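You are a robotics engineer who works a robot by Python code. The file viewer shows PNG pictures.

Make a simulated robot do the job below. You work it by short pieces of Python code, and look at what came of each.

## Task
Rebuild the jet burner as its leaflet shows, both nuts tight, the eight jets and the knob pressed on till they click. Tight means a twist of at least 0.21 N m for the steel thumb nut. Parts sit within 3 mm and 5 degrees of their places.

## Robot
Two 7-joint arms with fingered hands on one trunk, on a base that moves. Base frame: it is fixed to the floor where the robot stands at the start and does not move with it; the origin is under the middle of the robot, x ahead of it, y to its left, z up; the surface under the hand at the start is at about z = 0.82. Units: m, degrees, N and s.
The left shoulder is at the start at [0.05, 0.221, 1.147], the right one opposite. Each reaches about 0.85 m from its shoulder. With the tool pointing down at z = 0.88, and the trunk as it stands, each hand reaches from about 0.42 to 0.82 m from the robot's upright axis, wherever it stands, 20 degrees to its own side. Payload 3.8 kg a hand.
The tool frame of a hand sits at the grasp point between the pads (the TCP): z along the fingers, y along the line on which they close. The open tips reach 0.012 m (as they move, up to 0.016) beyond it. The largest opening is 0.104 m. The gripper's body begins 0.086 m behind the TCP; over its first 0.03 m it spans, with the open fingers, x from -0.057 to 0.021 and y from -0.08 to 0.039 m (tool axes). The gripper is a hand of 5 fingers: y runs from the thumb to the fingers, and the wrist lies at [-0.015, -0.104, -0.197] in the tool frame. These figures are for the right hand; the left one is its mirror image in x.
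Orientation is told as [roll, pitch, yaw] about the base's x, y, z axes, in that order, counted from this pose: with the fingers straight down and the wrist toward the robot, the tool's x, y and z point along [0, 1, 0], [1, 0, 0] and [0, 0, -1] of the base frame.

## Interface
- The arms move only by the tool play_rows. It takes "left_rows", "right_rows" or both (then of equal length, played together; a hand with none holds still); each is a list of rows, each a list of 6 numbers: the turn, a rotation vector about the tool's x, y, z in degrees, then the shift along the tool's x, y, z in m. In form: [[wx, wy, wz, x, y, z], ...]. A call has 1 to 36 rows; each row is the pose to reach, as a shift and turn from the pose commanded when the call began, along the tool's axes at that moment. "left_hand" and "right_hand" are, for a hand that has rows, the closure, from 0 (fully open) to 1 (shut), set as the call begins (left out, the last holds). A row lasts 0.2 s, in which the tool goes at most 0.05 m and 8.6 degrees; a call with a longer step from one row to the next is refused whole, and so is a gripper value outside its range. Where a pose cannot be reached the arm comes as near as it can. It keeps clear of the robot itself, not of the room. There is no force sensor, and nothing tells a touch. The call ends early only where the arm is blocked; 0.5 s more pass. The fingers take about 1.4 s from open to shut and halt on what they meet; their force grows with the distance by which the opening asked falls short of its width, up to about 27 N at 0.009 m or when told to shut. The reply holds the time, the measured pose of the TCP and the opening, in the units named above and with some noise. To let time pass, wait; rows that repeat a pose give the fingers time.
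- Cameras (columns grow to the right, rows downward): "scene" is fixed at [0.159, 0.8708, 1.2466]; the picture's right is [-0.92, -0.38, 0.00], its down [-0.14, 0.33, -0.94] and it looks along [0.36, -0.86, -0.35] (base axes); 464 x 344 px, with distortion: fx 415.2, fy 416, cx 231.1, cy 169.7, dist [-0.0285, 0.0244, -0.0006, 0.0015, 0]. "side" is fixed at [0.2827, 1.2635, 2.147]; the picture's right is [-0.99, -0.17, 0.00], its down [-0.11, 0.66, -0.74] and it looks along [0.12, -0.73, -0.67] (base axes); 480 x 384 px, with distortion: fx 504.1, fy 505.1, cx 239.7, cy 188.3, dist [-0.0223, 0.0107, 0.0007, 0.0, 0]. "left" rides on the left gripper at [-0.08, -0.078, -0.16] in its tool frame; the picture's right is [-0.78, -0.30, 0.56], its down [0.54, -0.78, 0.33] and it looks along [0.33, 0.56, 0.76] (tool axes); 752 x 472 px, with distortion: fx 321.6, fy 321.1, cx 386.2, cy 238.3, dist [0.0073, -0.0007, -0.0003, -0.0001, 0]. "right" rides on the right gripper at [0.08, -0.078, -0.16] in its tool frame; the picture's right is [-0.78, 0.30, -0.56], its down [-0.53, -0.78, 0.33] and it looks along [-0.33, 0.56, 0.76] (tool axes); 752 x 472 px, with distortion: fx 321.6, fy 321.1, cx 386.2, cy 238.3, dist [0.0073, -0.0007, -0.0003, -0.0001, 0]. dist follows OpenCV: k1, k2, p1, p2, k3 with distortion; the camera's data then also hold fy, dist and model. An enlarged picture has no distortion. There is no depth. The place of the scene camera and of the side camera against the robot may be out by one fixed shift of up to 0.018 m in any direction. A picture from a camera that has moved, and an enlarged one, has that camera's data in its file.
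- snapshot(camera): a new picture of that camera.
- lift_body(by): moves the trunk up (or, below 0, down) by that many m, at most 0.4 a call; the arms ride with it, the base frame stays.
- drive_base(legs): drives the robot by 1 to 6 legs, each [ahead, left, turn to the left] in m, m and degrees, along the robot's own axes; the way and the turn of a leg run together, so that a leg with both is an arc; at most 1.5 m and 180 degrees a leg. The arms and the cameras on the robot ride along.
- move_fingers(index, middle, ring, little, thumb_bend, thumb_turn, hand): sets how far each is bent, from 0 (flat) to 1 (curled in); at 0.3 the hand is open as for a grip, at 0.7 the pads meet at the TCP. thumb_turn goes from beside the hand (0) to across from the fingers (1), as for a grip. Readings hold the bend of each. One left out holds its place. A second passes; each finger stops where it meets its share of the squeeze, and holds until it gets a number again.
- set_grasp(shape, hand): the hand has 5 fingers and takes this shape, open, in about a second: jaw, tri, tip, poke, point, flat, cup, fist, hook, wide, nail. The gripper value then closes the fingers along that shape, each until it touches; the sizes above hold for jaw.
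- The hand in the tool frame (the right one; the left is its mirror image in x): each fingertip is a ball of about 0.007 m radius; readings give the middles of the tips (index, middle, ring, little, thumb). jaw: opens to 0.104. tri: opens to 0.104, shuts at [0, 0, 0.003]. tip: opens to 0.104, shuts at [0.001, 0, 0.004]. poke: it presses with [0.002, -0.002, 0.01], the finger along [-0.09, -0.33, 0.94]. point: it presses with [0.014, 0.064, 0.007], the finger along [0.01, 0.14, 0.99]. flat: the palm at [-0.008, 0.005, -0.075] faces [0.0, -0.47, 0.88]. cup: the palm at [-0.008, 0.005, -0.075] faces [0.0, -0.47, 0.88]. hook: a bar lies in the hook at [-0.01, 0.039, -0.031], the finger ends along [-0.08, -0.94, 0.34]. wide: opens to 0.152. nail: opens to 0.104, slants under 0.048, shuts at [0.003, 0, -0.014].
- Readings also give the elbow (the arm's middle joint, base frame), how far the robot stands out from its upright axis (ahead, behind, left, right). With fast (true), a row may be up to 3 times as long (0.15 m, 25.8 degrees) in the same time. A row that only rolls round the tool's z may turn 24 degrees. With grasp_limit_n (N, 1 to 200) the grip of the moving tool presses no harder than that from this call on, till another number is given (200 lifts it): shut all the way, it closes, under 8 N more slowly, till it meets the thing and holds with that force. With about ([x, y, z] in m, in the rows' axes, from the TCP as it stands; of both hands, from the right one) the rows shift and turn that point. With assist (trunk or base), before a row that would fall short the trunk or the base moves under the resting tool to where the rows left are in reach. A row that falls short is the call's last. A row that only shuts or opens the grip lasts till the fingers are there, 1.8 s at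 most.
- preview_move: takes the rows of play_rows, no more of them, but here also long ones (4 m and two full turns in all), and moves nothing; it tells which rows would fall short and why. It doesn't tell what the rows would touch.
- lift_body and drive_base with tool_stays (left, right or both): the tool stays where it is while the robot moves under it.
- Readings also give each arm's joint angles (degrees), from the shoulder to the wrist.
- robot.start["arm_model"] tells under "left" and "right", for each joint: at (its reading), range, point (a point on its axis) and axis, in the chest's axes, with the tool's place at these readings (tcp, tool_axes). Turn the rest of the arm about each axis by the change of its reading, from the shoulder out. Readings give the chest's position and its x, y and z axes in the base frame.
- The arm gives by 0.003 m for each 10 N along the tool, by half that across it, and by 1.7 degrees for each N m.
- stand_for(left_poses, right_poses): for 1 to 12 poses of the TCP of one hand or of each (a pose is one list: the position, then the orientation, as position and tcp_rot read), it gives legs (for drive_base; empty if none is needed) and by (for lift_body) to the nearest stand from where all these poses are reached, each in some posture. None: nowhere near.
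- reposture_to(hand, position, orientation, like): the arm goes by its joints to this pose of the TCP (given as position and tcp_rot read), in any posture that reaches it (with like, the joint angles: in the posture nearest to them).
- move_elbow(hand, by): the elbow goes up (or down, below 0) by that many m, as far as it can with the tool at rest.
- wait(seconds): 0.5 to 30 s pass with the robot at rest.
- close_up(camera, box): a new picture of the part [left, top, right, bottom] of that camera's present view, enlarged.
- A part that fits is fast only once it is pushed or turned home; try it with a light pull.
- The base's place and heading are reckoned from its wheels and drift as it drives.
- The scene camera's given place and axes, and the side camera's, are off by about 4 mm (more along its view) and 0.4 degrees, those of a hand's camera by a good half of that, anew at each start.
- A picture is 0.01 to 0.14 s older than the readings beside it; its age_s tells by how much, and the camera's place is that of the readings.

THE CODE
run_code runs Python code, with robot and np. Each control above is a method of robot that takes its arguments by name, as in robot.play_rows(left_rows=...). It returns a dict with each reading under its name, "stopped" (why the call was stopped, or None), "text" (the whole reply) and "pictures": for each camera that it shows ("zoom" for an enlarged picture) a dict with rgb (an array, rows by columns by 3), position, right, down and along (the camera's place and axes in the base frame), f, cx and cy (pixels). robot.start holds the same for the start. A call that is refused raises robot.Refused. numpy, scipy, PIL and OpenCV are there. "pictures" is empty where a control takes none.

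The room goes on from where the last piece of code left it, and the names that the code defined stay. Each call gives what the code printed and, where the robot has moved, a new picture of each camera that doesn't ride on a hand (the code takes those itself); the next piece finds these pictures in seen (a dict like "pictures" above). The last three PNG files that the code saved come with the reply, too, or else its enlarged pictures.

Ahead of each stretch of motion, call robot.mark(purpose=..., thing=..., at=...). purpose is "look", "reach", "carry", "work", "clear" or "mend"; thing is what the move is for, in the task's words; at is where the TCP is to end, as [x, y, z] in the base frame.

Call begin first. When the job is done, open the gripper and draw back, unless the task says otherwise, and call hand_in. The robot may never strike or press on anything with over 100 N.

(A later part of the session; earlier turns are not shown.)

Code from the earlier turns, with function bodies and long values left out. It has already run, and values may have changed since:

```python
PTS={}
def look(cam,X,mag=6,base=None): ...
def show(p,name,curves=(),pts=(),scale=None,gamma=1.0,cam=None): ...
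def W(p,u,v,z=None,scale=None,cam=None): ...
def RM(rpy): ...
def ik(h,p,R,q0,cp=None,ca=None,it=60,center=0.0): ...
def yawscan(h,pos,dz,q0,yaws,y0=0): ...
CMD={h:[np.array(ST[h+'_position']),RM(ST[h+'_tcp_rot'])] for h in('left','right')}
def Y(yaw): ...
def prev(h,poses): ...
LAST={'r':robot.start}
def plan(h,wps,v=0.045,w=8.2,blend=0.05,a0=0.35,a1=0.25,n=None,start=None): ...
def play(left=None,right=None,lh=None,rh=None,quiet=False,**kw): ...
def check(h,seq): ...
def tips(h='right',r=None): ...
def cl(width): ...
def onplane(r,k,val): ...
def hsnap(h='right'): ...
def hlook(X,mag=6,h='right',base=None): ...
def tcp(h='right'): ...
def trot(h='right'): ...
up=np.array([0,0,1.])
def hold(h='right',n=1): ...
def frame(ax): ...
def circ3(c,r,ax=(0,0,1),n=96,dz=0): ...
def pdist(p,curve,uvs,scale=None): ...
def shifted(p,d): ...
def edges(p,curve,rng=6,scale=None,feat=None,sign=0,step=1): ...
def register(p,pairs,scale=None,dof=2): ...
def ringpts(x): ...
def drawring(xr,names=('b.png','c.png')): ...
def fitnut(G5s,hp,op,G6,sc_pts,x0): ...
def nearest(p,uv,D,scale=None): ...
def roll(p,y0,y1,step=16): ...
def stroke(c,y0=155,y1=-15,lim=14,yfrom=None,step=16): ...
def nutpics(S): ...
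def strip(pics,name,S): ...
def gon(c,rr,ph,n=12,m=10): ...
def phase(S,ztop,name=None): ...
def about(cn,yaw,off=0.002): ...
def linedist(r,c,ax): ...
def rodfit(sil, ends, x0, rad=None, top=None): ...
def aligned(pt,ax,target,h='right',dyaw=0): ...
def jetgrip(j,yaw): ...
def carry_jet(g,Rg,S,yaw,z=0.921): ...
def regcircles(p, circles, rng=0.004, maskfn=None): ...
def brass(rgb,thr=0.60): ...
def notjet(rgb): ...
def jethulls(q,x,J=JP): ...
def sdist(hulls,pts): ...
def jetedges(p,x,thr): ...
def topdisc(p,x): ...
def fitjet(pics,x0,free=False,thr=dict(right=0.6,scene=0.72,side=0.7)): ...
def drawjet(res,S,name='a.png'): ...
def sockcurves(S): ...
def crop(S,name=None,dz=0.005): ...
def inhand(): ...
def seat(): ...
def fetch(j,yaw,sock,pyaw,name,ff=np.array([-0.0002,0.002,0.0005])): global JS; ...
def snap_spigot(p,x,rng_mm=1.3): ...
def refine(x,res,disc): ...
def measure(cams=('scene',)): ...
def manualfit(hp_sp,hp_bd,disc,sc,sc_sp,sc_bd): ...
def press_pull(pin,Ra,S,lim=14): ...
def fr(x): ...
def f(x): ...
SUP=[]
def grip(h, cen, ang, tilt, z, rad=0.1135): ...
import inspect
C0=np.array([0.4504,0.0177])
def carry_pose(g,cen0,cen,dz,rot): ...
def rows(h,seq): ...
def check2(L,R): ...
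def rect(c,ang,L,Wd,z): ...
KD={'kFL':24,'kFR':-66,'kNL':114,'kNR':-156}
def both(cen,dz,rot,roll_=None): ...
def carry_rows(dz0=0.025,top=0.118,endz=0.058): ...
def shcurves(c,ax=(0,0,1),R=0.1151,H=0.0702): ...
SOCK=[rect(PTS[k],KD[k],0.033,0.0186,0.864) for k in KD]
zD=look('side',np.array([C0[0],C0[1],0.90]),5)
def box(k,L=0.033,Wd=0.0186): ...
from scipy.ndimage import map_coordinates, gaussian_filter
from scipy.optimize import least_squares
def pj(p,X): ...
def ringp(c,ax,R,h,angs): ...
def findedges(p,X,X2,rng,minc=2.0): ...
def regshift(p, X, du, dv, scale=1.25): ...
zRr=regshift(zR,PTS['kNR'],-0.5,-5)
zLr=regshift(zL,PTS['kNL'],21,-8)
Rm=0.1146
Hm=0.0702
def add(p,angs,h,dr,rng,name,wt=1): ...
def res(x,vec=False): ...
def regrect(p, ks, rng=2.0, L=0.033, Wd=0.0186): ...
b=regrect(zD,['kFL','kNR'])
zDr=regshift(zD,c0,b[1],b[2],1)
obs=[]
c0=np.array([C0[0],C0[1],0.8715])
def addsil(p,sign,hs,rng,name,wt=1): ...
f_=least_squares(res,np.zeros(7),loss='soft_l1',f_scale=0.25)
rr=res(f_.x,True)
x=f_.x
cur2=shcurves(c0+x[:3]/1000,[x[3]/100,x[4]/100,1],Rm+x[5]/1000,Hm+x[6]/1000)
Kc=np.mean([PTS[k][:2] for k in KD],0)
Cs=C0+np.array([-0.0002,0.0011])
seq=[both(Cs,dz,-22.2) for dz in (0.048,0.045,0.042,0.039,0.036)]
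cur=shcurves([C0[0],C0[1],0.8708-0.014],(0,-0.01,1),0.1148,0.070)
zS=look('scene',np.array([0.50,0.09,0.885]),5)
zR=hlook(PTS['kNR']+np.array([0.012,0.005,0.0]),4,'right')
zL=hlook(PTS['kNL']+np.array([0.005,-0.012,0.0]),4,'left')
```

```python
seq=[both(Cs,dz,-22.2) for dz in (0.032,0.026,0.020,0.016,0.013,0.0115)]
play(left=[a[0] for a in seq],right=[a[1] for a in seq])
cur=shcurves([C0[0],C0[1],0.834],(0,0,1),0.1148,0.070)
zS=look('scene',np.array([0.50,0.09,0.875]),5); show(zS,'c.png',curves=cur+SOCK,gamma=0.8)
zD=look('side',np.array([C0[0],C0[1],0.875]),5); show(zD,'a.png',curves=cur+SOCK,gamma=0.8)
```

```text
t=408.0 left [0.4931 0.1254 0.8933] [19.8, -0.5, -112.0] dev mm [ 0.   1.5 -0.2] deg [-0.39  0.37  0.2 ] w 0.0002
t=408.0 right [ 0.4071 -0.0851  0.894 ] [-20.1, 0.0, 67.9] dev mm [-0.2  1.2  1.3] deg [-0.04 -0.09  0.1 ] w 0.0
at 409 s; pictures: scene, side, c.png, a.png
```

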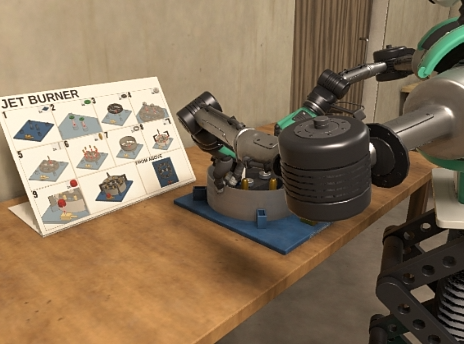

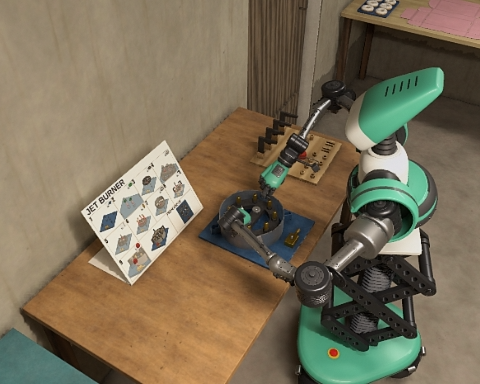

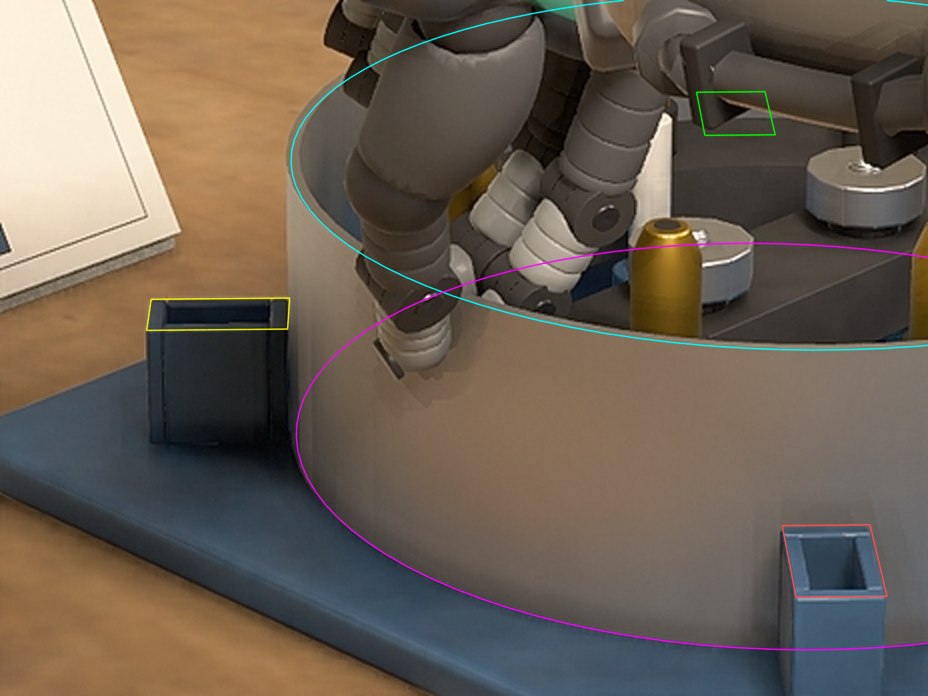

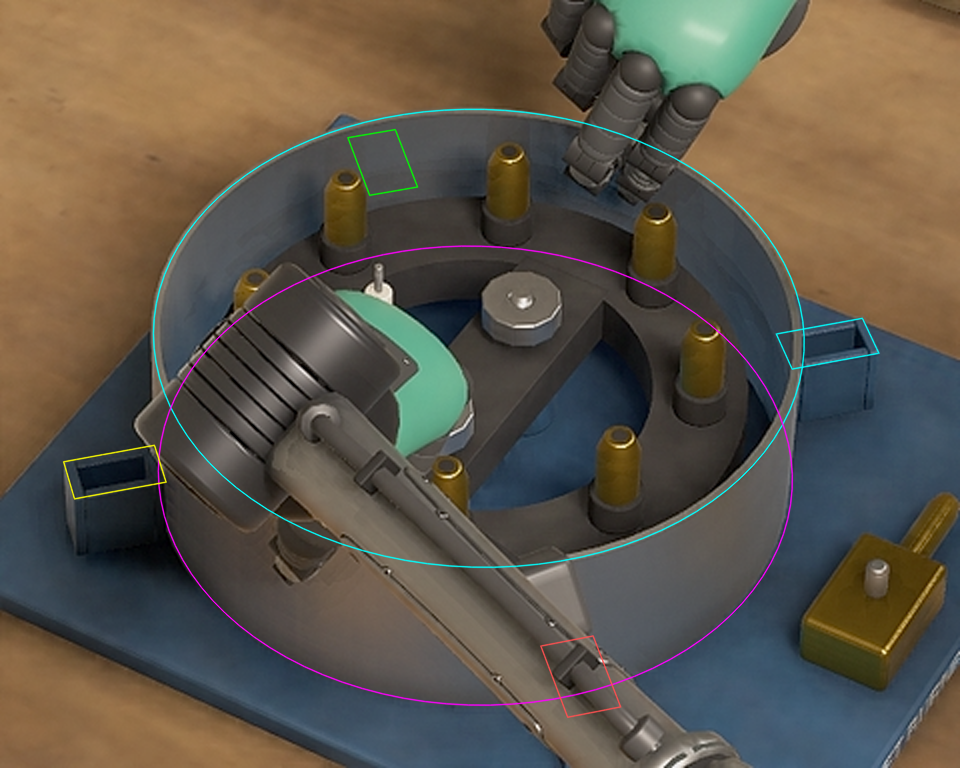

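```python
am=robot.start['arm_model']
for h in ('right',):
    print({k:v for k,v in am[h].items() if k not in('joints',)} if isinstance(am[h],dict) else am[h])
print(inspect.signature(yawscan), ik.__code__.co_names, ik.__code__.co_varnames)
print(LAST['r']['right_joint angles'],LAST['r']['left_joint angles'])
```

```text
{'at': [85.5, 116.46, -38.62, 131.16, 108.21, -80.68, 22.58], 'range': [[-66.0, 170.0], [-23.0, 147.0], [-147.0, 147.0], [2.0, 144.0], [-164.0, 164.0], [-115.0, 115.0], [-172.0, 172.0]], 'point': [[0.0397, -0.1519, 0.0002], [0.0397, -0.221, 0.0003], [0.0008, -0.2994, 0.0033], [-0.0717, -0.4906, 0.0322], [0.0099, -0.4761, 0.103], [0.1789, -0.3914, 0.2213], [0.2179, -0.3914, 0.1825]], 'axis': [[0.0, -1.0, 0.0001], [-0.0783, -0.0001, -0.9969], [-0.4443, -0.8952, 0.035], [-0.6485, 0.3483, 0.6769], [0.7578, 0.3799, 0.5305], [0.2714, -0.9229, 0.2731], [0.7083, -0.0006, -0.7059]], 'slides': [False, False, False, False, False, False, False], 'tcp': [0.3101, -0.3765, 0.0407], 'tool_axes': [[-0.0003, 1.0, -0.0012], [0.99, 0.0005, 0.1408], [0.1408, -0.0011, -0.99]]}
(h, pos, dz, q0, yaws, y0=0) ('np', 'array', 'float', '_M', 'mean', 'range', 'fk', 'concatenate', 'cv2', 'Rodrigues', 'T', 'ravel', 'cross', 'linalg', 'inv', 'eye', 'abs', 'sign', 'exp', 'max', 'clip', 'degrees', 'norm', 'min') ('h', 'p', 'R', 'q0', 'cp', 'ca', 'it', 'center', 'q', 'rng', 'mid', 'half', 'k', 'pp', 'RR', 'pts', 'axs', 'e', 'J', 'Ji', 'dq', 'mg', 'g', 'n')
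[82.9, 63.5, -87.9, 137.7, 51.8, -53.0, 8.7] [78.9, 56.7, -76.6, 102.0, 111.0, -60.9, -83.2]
at 409 s; pictures: none, as the robot has not moved
```

```python
def Rpose(yaw,t):   # t>0: turn about the tool's y
    c,s=np.cos(np.radians(t)),np.sin(np.radians(t))
    return Y(yaw)@np.array([[c,0,s],[0,1,0],[-s,0,c]])
qn=np.array([94.7,25.2,-92.5,105.8,70.6,-52.6,26.2])
def scan(h,P,t,yaws_up,yaws_dn,q0):
    out={}
    for ys in (yaws_up,yaws_dn):
        q=q0.copy()
        for y in ys:
            o=ik(h,P,Rpose(y,t),q,it=40); 
            out[y]=(o[1],o[2]); q=o[0]
    return out
import time; t0=time.time()
yu=list(range(71,272,15)); yd=list(range(56,-125,-15))
print('yaw    ',' '.join('%4d'%y for y in sorted(yu+yd)))
for name,P in [('FL',PTS['kFL']),('FR',PTS['kFR']),('NL',PTS['kNL']),('NR',PTS['kNR']),('S0',SUP[0]),('S3',SUP[3])]:
    P=np.array([P[0],P[1],0.95])
    for t in (-30,0,30):
        o=scan('right',P,t,yu,yd,qn)
        print('%s %4d'%(name,t),' '.join(('%4d'%o[y][1] if o[y][0]<0.002 else '   .') for y in sorted(o)))
print(time.time()-t0, Rpose(90,20)[:,2])
```

```text
yaw     -124 -109  -94  -79  -64  -49  -34  -19   -4   11   26   41   56   71   86  101  116  131  146  161  176  191  206  221  236  251  266
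FL  -30    .    .    .    .    .    .    .    0   10   18   26   33   39   44   47   48   46   41   33   17    .    .    .    .    .    .    .
FL    0    .    .    .    .    6   13   20   26   32   37   40   42   42   40   36   29   18    .    .    .    .    .    .    .    .    .    .
FL   30    .    .    1    7   15   25   37   44   45   46   50   46   37   23    .    .    .    .    .    .    .    .    .    .    .    .    .
FR  -30    .    .    .    0    0    0    0    0    8   18   22   18   17   19   23   30   38   34   31   24   12    1    .    .    .    .    .
FR    0    .    0    0    0    0    6   14   24   24   24   26   29   34   41   48   40   30   20   11    3    0    0    0    0    .    .    .
FR   30    .    .    .    0    8   16   14   15   19   26   35   45   41   37   24   12    1    .    .    .    .    0    0    2    3    2    .
NL  -30    .    .    .    .    .    .    .    .    0    5   13   20   27   25   24   25   30   36   43   37   33   21    8    .    .    .    .
NL    0    .    .    .    0    0    0    0    7   15   25   31   31   32   36   41   39   35   30   24   17    8    0    .    .    .    .    .
NL   30    .    .    .    .    .    0    6   19   20   21   25   32   41   43   35   27   17    4    .    .    .    .    .    .    .    .    .
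NR  -30    0    0    2    0    0    0    0    0    0    0    2    .    .    .    .    .    0    7   15   22   27   26   18    9    1    .    .
NR    0    .    0    0    .    0    0    0    1    .    .    .    .    0    4    9   15   21   27   31   23   15    8    2    0    0    0    0
NR   30    .    .    .    .    .    .    .    .    .    .    .    5   13   22   30   36   26   16    8    1    0    0    0    0    0    0    2
S0  -30    0    0    0    0    .    1    9   20   19   16   16   19   24   31   39   31   27   22   11    0    .    .    .    .    .    .    .
S0    0    0    .    0    5   14   24   22   23   25   29   35   41   46   40   30   20   10    3    .    .    0    .    .    .    .    .    .
S0   30    .    0   12   13   12   15   20   27   37   38   32   30   23   11    0    .    .    .    .    0    0    0    0    0    .    .    .
S3  -30    .    .    .    2   10   20   31   28   27   29   33   33   36   34   29   22    9    .    .    .    .    .    .    .    .    .    .
S3    0    .    6   15   25   35   34   36   38   39   42   46   40   30   19    9    0    .    .    .    .    .    .    .    .    .    .    .
S3   30    .    .    .    .    3   19   24   18   17   22   20    .    .    .    .    .    .    .    .    0    0    0    .    .    .    .    .
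7.267790794372559 [-0.342   0.     -0.9397]
at 409 s; pictures: none, as the robot has not moved
```

```python
def dirv(a): return np.array([np.cos(np.radians(a)),np.sin(np.radians(a)),0])
uS=dirv(161.3)
pl,Rl=CMD['left']; pr,Rr=CMD['right']
G0=SUP[0]+0.014*uS; G0[2]=0.930
sL_=plan('left',[(pl+[0,0,0.08],Rl,0.035),(np.array([0.42,0.40,0.99]),RM([6,0,-60]),0.12),(np.array([0.17,0.53,0.94]),Y(0))])
sR_=plan('right',[(pr+[0,0,0.09],Rr,0.035),(G0+[0,0,0.06],Y(71.3),0.03),(G0+[0,0,0.034],Y(71.3))],v=0.04)
check2(sL_,sR_)
print(len(sL_),len(sR_))
PF=np.array([*(PTS['kFL'][:2]-0.002*dirv(24)[:2]),0.930])
print(prev('right',[(pr+[0,0,0.09],Rr),(G0+[0,0,0.034],Y(71.3)),(G0,Y(71.3)),(G0+[0,0,0.10],Y(71.3)),(np.array([0.56,-0.15,1.03]),Y(92)),(PF+[0,0,0.1],Y(114)),(PF,Y(114))])['text'])
```

```text
19 rows; ['every row is in reach'] min tcp gap 0.227
19 13
every row is in reach
right fingertips at the last pose, as now bent (base frame): [[0.562, 0.074, 0.927], [0.576, 0.082, 0.927], [0.594, 0.078, 0.997], [0.605, 0.082, 1.002], [0.572, 0.067, 0.928]]
at 409 s; pictures: scene, side
```

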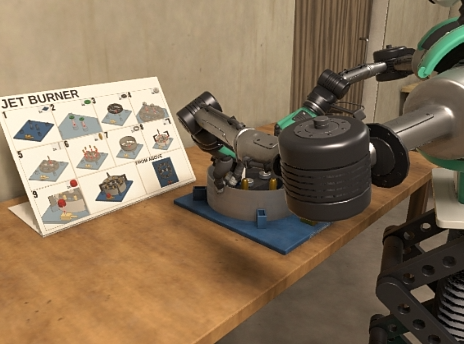

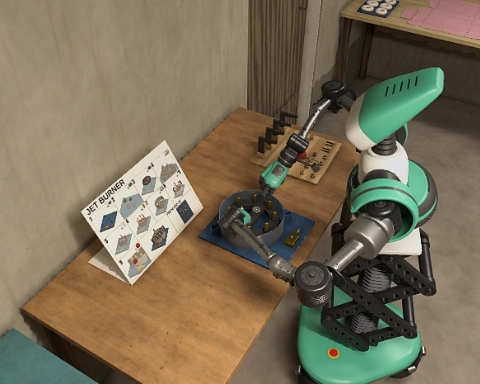

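```python
robot.mark(purpose='clear',thing='wind shield',at=[float(x) for x in pr])
play(left=hold('left',1),right=hold('right',1),lh=cl(0.022),rh=cl(0.024))
robot.mark(purpose='reach',thing='first pan support',at=[float(x) for x in G0])
play(left=sL_,right=sR_,rh=cl(0.030))
def supmodel(heel,u,ax=up,Wd=0.024,T=0.008,H=0.105,L=0.084,Ha=0.016):
    ax=np.array(ax,float)/np.linalg.norm(ax); u=np.array(u,float); u=u-(u@ax)*ax; u/=np.linalg.norm(u); v=np.cross(ax,u)
    P=[(0,0),(L,0),(L,-Ha),(Wd,-Ha),(Wd,-H),(0,-H),(0,0)]
    out=[]
    for s in (-1,1):
        K=[heel+a*u+b*ax+s*T/2*v for a,b in P]
        out.append(np.concatenate([np.linspace(K[i],K[i+1],6) for i in range(len(K)-1)]))
    return out
pR=hsnap('right'); show(pR,'a.png',curves=supmodel(SUP[0],uS),pts=tips('right'),gamma=0.6)
z=look('scene',SUP[0]+[-0.05,0,-0.04],6); show(z,'b.png',curves=supmodel(SUP[0],uS),gamma=0.6)
cur=shcurves([C0[0],C0[1],0.834],(0,0,1),0.1148,0.070)
z=look('scene',np.array([C0[0],C0[1],0.875]),3); show(z,'c.png',curves=cur+SOCK,gamma=0.8)
```

```text
t=410.3 left [0.4934 0.1255 0.8931] [19.9, -0.3, -112.0] dev mm [ 0.3  1.6 -0.4] deg [-0.24  0.21  0.2 ] w 0.0234
t=410.3 right [ 0.4068 -0.0851  0.8959] [-20.1, 0.0, 67.9] dev mm [-0.5  1.2  3.2] deg [-0.04 -0.09  0.1 ] w 0.0218
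t=416.4 left [0.1693 0.5307 0.939 ] [0.0, -0.1, 0.1] dev mm [-0.7  0.7 -1. ] deg [ 0.  -0.1  0.1] w 0.0235
t=416.4 right [ 0.4702 -0.378   0.9635] [0.0, 0.0, 71.4] dev mm [ 0.4  1.3 -0.5] deg [0.  0.  0.1] w 0.0283
at 416 s; pictures: scene, side, a.png, b.png, c.png
```

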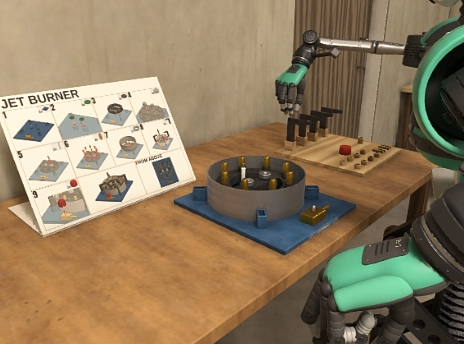

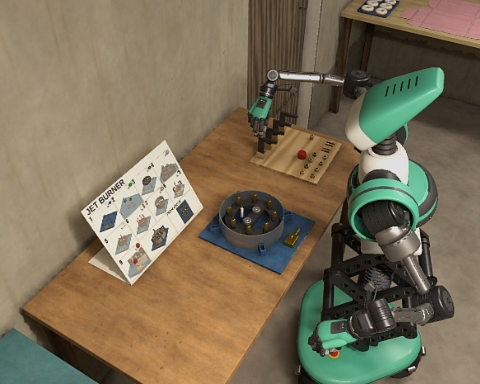

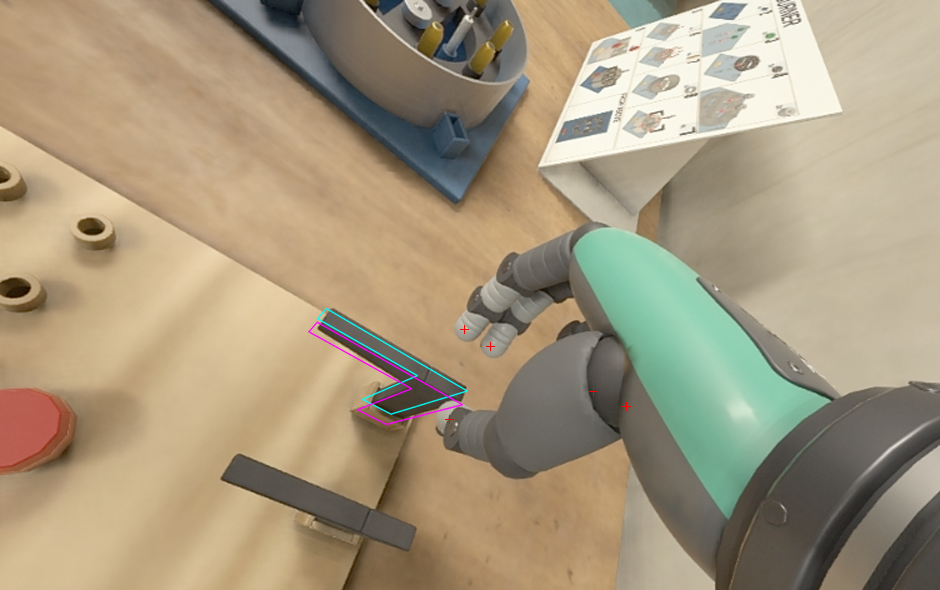

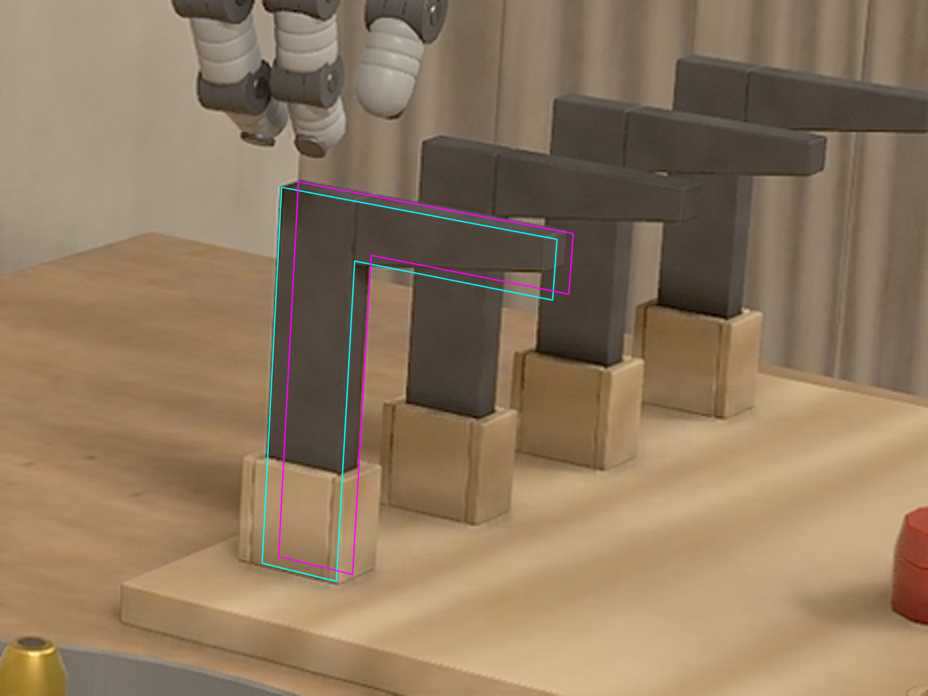

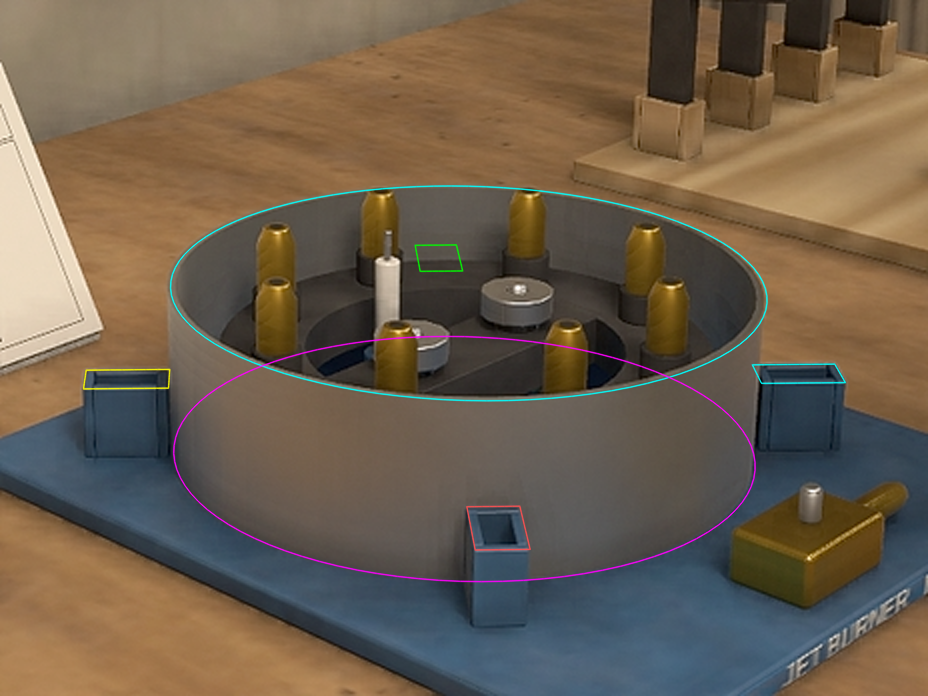

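```python
def supmodel(heel,u,ax=up,Wd=0.024,T=0.010,H=0.105,L=0.084,Ha=0.019,Ht=0.009):
    ax=np.array(ax,float)/np.linalg.norm(ax); u=np.array(u,float); u=u-(u@ax)*ax; u/=np.linalg.norm(u); v=np.cross(ax,u)
    P=[(0,0),(L,0),(L,-Ht),(Wd,-Ha),(Wd,-H),(0,-H),(0,0)]
    out=[]
    for s in (-1,1):
        K=[heel+a*u+b*ax+s*T/2*v for a,b in P]
        out.append(np.concatenate([np.linspace(K[i],K[i+1],6) for i in range(len(K)-1)]))
    return out
z1=hlook(SUP[1]+0.04*uS,3.5); show(z1,'a.png',gamma=0.6)
z0=hlook(SUP[0]+0.03*uS-[0,0,0.02],3.5); show(z0,'b.png',gamma=0.6)
zs=look('scene',SUP[0]+[-0.035,0,-0.045],10); show(zs,'c.png',gamma=0.6)
```

```text
at 416 s; pictures: a.png, b.png, c.png
```

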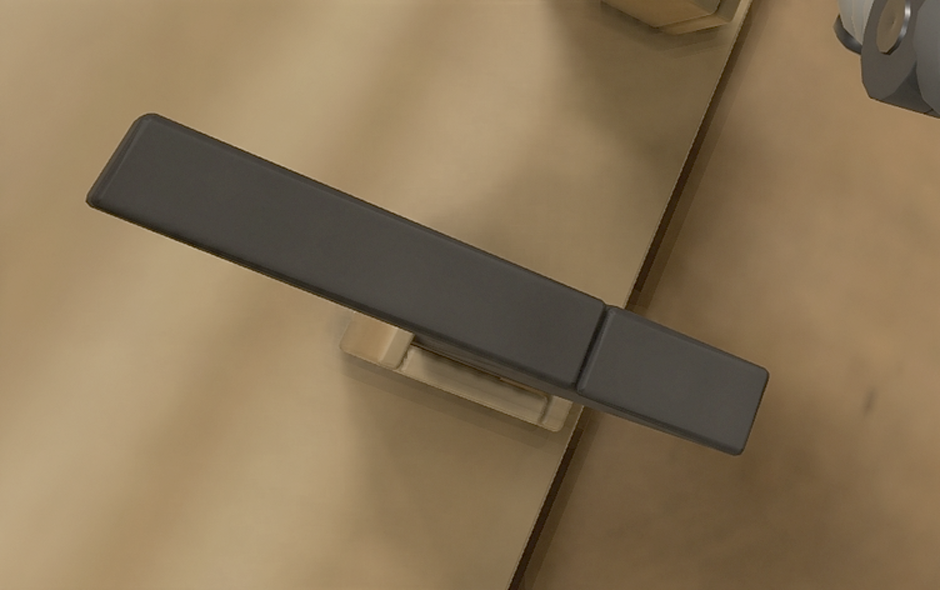

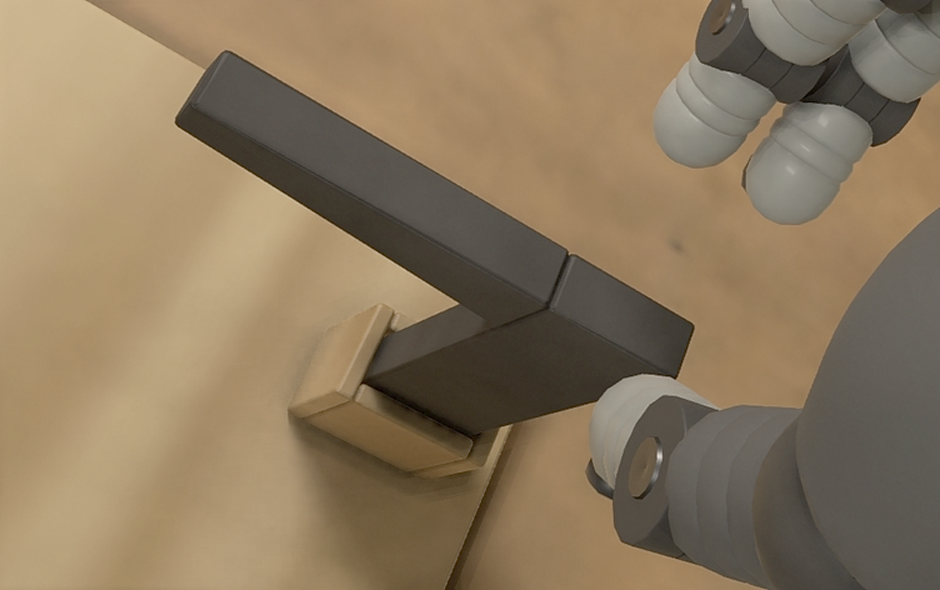

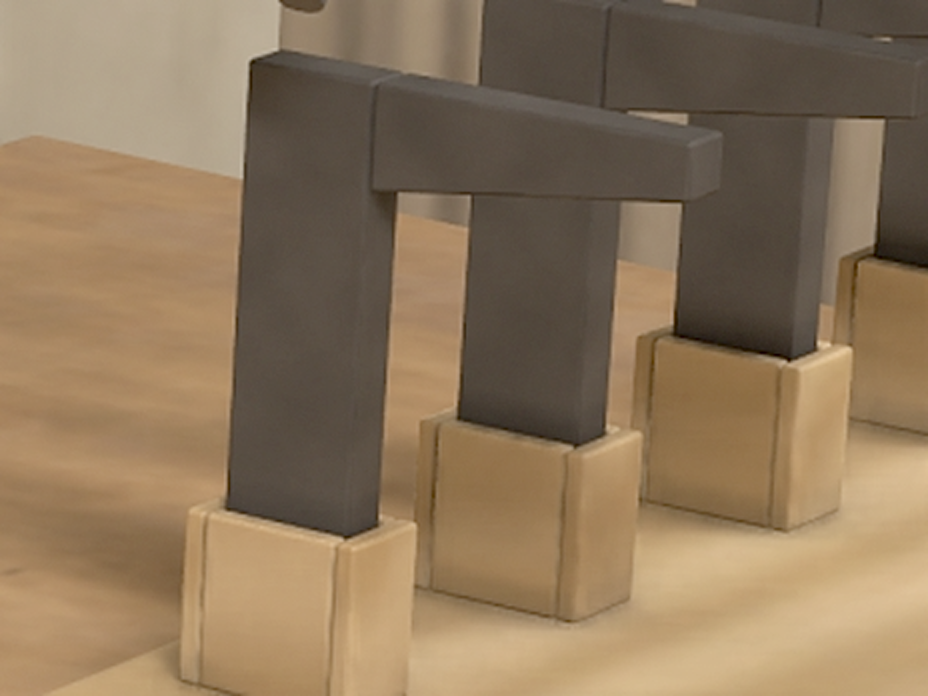

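```python
def loc(X,o): 
    d=X-o; return np.round([1000*(d@uS),1000*(d@np.cross(up,uS))],1)
print('S1 top', [loc(W(z1,u,v,0.939),SUP[1]) for u,v in [(772,370),(742,457),(608,305),(576,392),(153,111),(100,208)]])
print('S0 top', [loc(W(z0,u,v,0.939),SUP[0]) for u,v in [(696,326),(675,379),(572,254),(549,306),(228,49),(193,103)]])
print('S0 holder', [loc(W(z0,u,v,0.8637),SUP[0]) for u,v in [(384,303),(338,392),(480,471),(364,382),(476,437),(386,334)]])
show(z0,'b.png',curves=supmodel(SUP[0],uS,Wd=0.023,T=0.009),gamma=0.6)
show(zs,'c.png',curves=supmodel(SUP[0],uS,Wd=0.023,T=0.009),gamma=0.6)
```

```text
S1 top [array([ 0.7, -6.3]), array([0.6, 3.4]), array([24.5, -6. ]), array([24. ,  3.4]), array([81.2, -6.3]), array([80.5,  3.6])]
S0 top [array([ 0.6, -5.7]), array([1. , 3.4]), array([24.1, -5.5]), array([24.3,  3.3]), array([81.4, -5.8]), array([81.4,  3.3])]
S0 holder [array([ 27.4, -10.9]), array([27.7,  7.7]), array([-3.9,  8.7]), array([24.1,  3.9]), array([-0.4,  3.4]), array([24.4, -5.8])]
at 416 s; pictures: b.png, c.png
```

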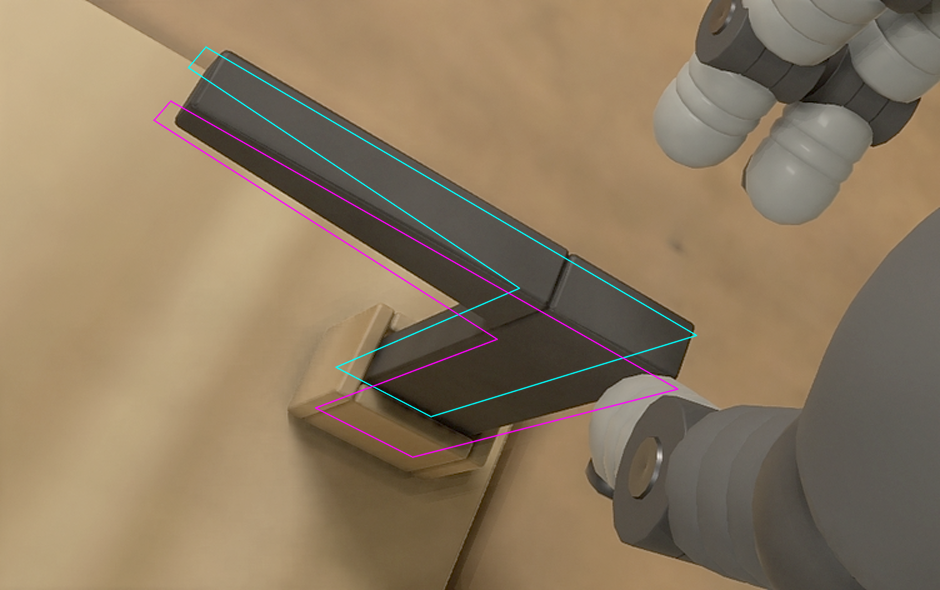

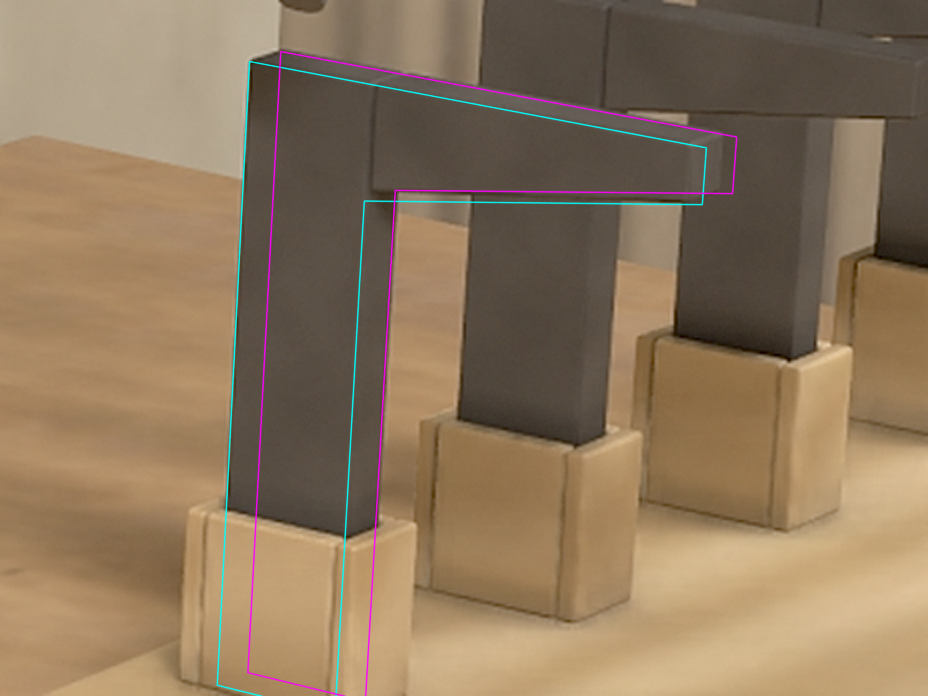

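```python
def supmodel(heel,u,ax=up,Wd=0.024,T=0.0098,H=0.105,L=0.0818,Ha=0.0178,Ht=0.009):
    ax=np.array(ax,float)/np.linalg.norm(ax); u=np.array(u,float); u=u-(u@ax)*ax; u/=np.linalg.norm(u); v=np.cross(ax,u)
    P=[(0,0),(L,0),(L,-Ht),(Wd,-Ha),(Wd,-H),(0,-H),(0,0)]
    out=[]
    for s in (-1,1):
        K=[heel+a*u+b*ax+s*T/2*v for a,b in P]
        out.append(np.concatenate([np.linspace(K[i],K[i+1],6) for i in range(len(K)-1)]))
    return out
G0=SUP[0]+0.0142*uS+0.0004*dirv(71.3); G0[2]=0.930
play(right=plan('right',[(G0,Y(71.3))],v=0.016))
play(right=hold('right',1),rh=1.0,grasp_limit_n=18)
print(LAST['r']['right_fingertips'])
z0=hlook(SUP[0]+0.03*uS-[0,0,0.02],3); show(z0,'b.png',curves=supmodel(SUP[0],uS),gamma=0.6)
zs=look('scene',SUP[0]+[-0.035,0,-0.035],8); show(zs,'c.png',curves=supmodel(SUP[0],uS),gamma=0.6)
```

```text
t=417.8 right [ 0.4701 -0.3778  0.9308] [0.0, 0.0, 71.4] dev mm [0.3 1.  0.8] deg [0.  0.  0.1] w 0.0283
t=419.5 right [ 0.47   -0.3776  0.9307] [0.0, 0.0, 71.4] dev mm [0.2 1.2 0.7] deg [0.  0.  0.1] w 0.0029
[[0.0091, 0.0076, 0.0057], [-0.009, 0.0088, 0.0042], [-0.0249, -0.0074, -0.0598], [-0.0356, -0.0092, -0.066], [0.0004, -0.0115, 0.0035]]
at 419 s; pictures: scene, side, b.png, c.png
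```

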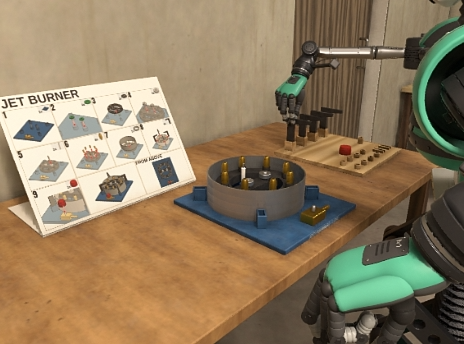

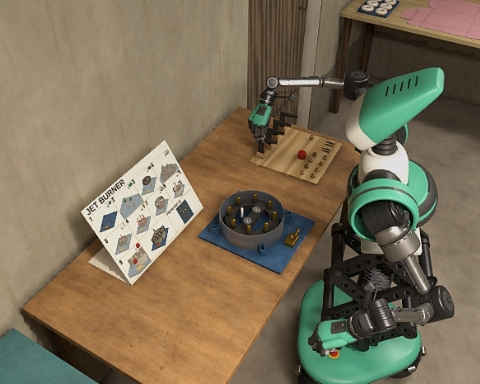

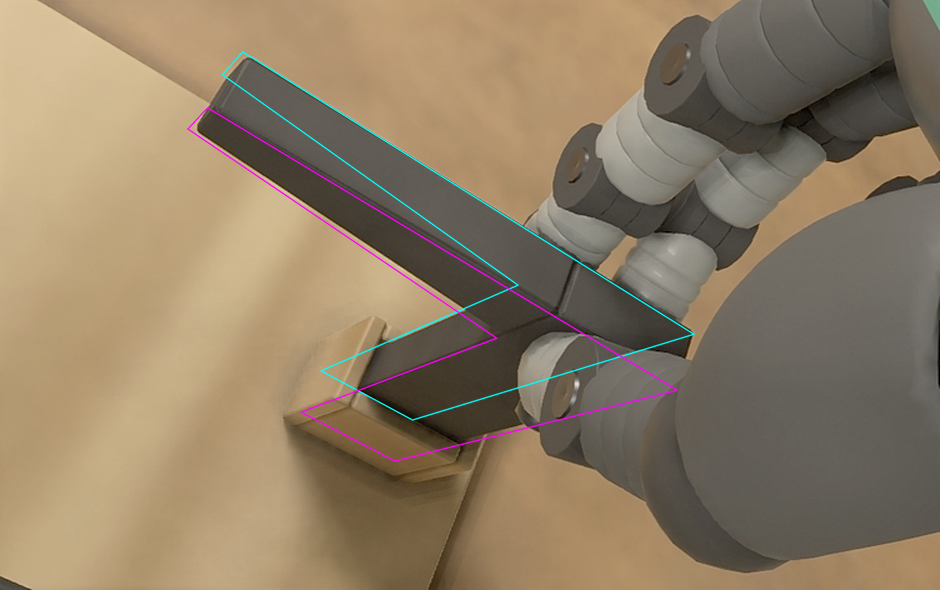

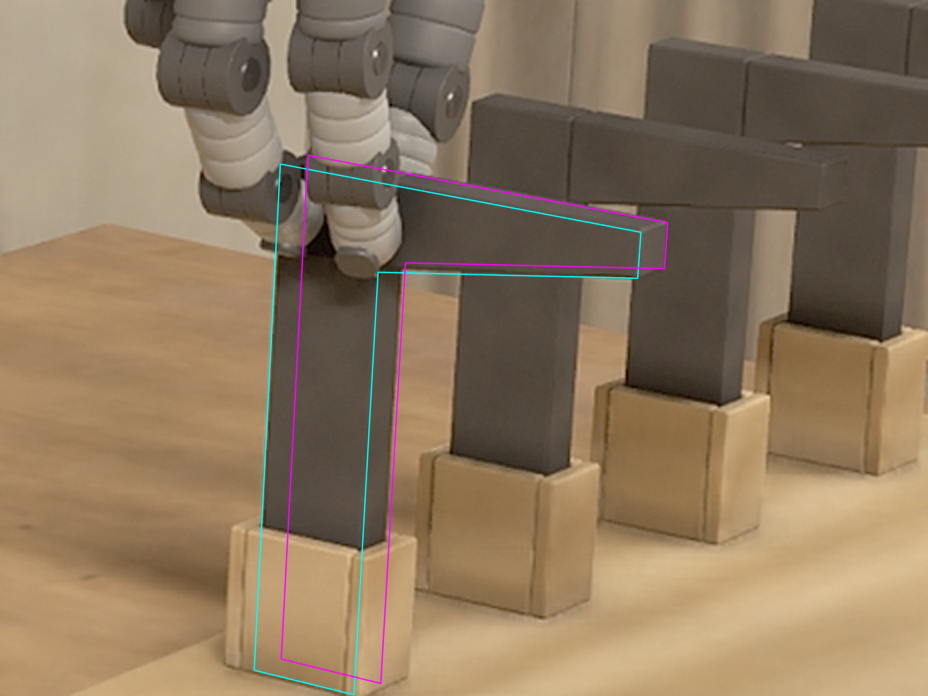

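```python
def hoverpos(k,off=0.0022,out=0.002,z=0.969):
    P=PTS[k]-(off-out)*dirv(KD[k]); return np.array([P[0],P[1],z])
PF=hoverpos('kFL')
s1=[(G0+[0,0,d],Y(71.3)) for d in (0.004,0.012,0.024,0.038)]
s2=plan('right',[(G0+[0,0,0.10],Y(71.3),0.04),(np.array([PF[0],PF[1],1.03]),Y(114),0.035),(PF,Y(114))],start=s1[-1],a0=0.45,v=0.042)
check('right',s1+s2)
robot.mark(purpose='carry',thing='first pan support',at=[float(PF[0]),float(PF[1]),0.930])
play(right=s1+s2)
def nomheel(k,dz): 
    P=PTS[k]+0.012*dirv(KD[k]); return np.array([P[0],P[1],0.939+dz])
cur=supmodel(nomheel('kFL',0.039),-dirv(24))
zh=hlook(PTS['kFL']+[0,0,0.035],3); show(zh,'a.png',curves=cur+box('kFL')[:2],gamma=0.6)
zs=look('scene',PTS['kFL']+[-0.02,-0.01,0.055],6); show(zs,'b.png',curves=cur+box('kFL')[:2],gamma=0.6)
zd=look('side',PTS['kFL']+[-0.02,-0.01,0.05],10); show(zd,'c.png',curves=cur+box('kFL')[:2],gamma=0.6)
```

```text
t=424.0 right [0.5719 0.0719 0.9709] [0.1, -0.3, 114.1] dev mm [0.4 0.7 1.9] deg [0.23 0.21 0.1 ] w 0.004
at 424 s; pictures: scene, side, a.png, b.png, c.png
```

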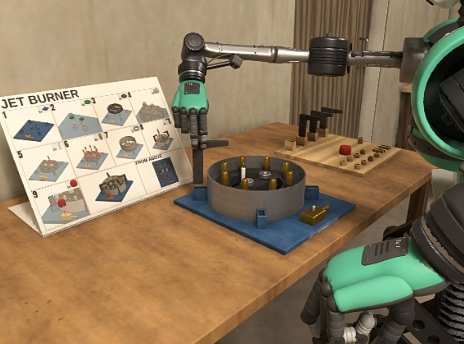

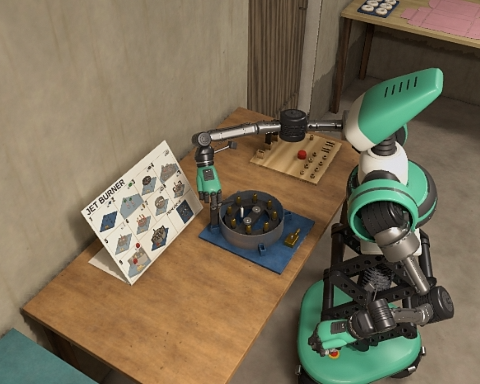

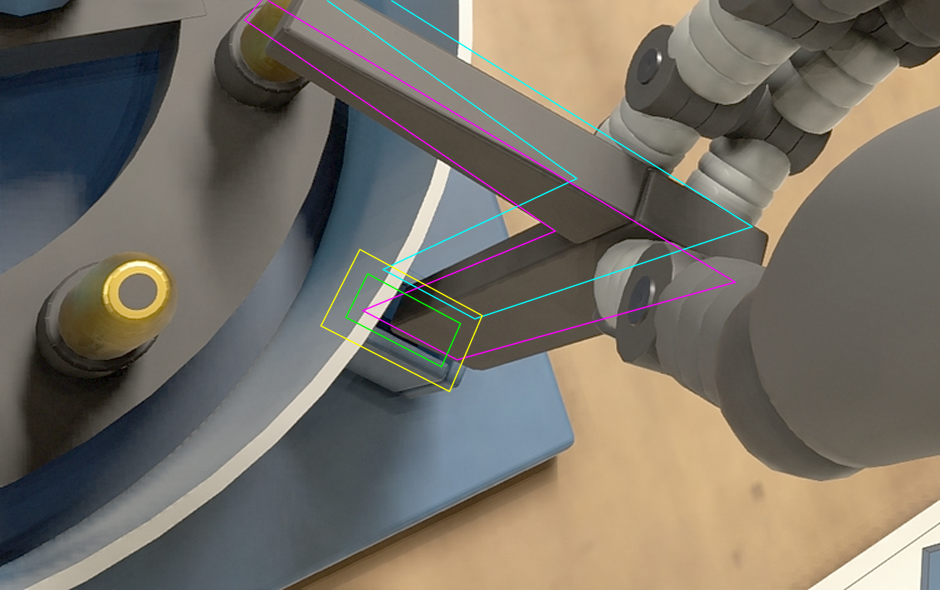

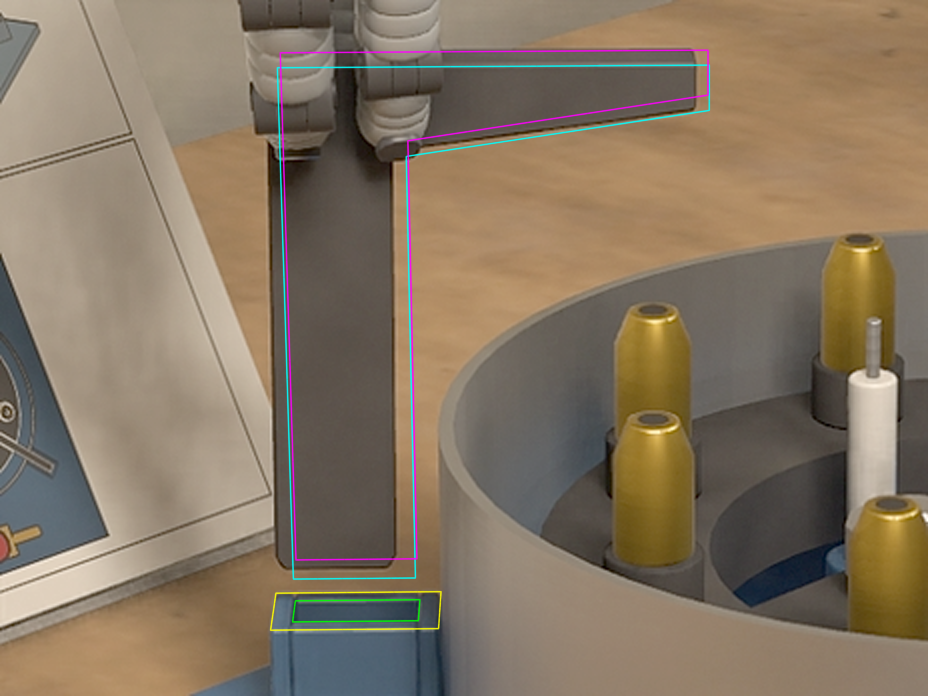

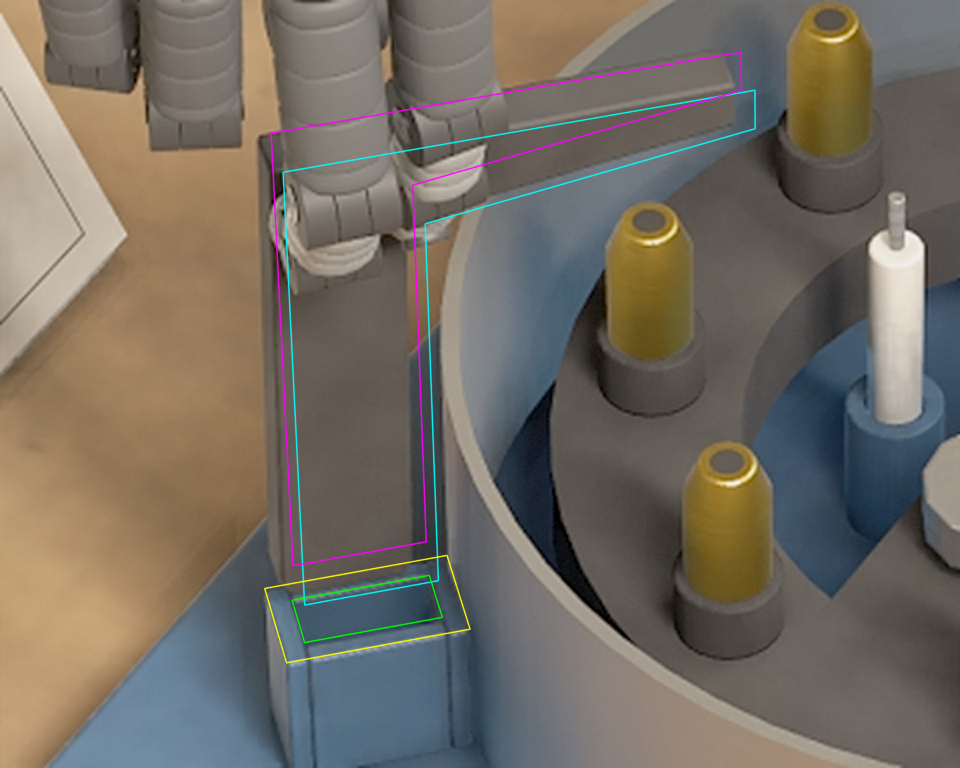

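```python
zh6=hlook(PTS['kFL']+[0,0,0.004],7); show(zh6,'a.png',curves=box('kFL'),gamma=0.55)
zs12=look('scene',PTS['kFL']+[0,0,0.008],14); show(zs12,'b.png',curves=box('kFL')[:2],gamma=0.6)
show(zh6,'c.png',gamma=0.55)
```

```text
at 424 s; pictures: a.png, b.png, c.png
```

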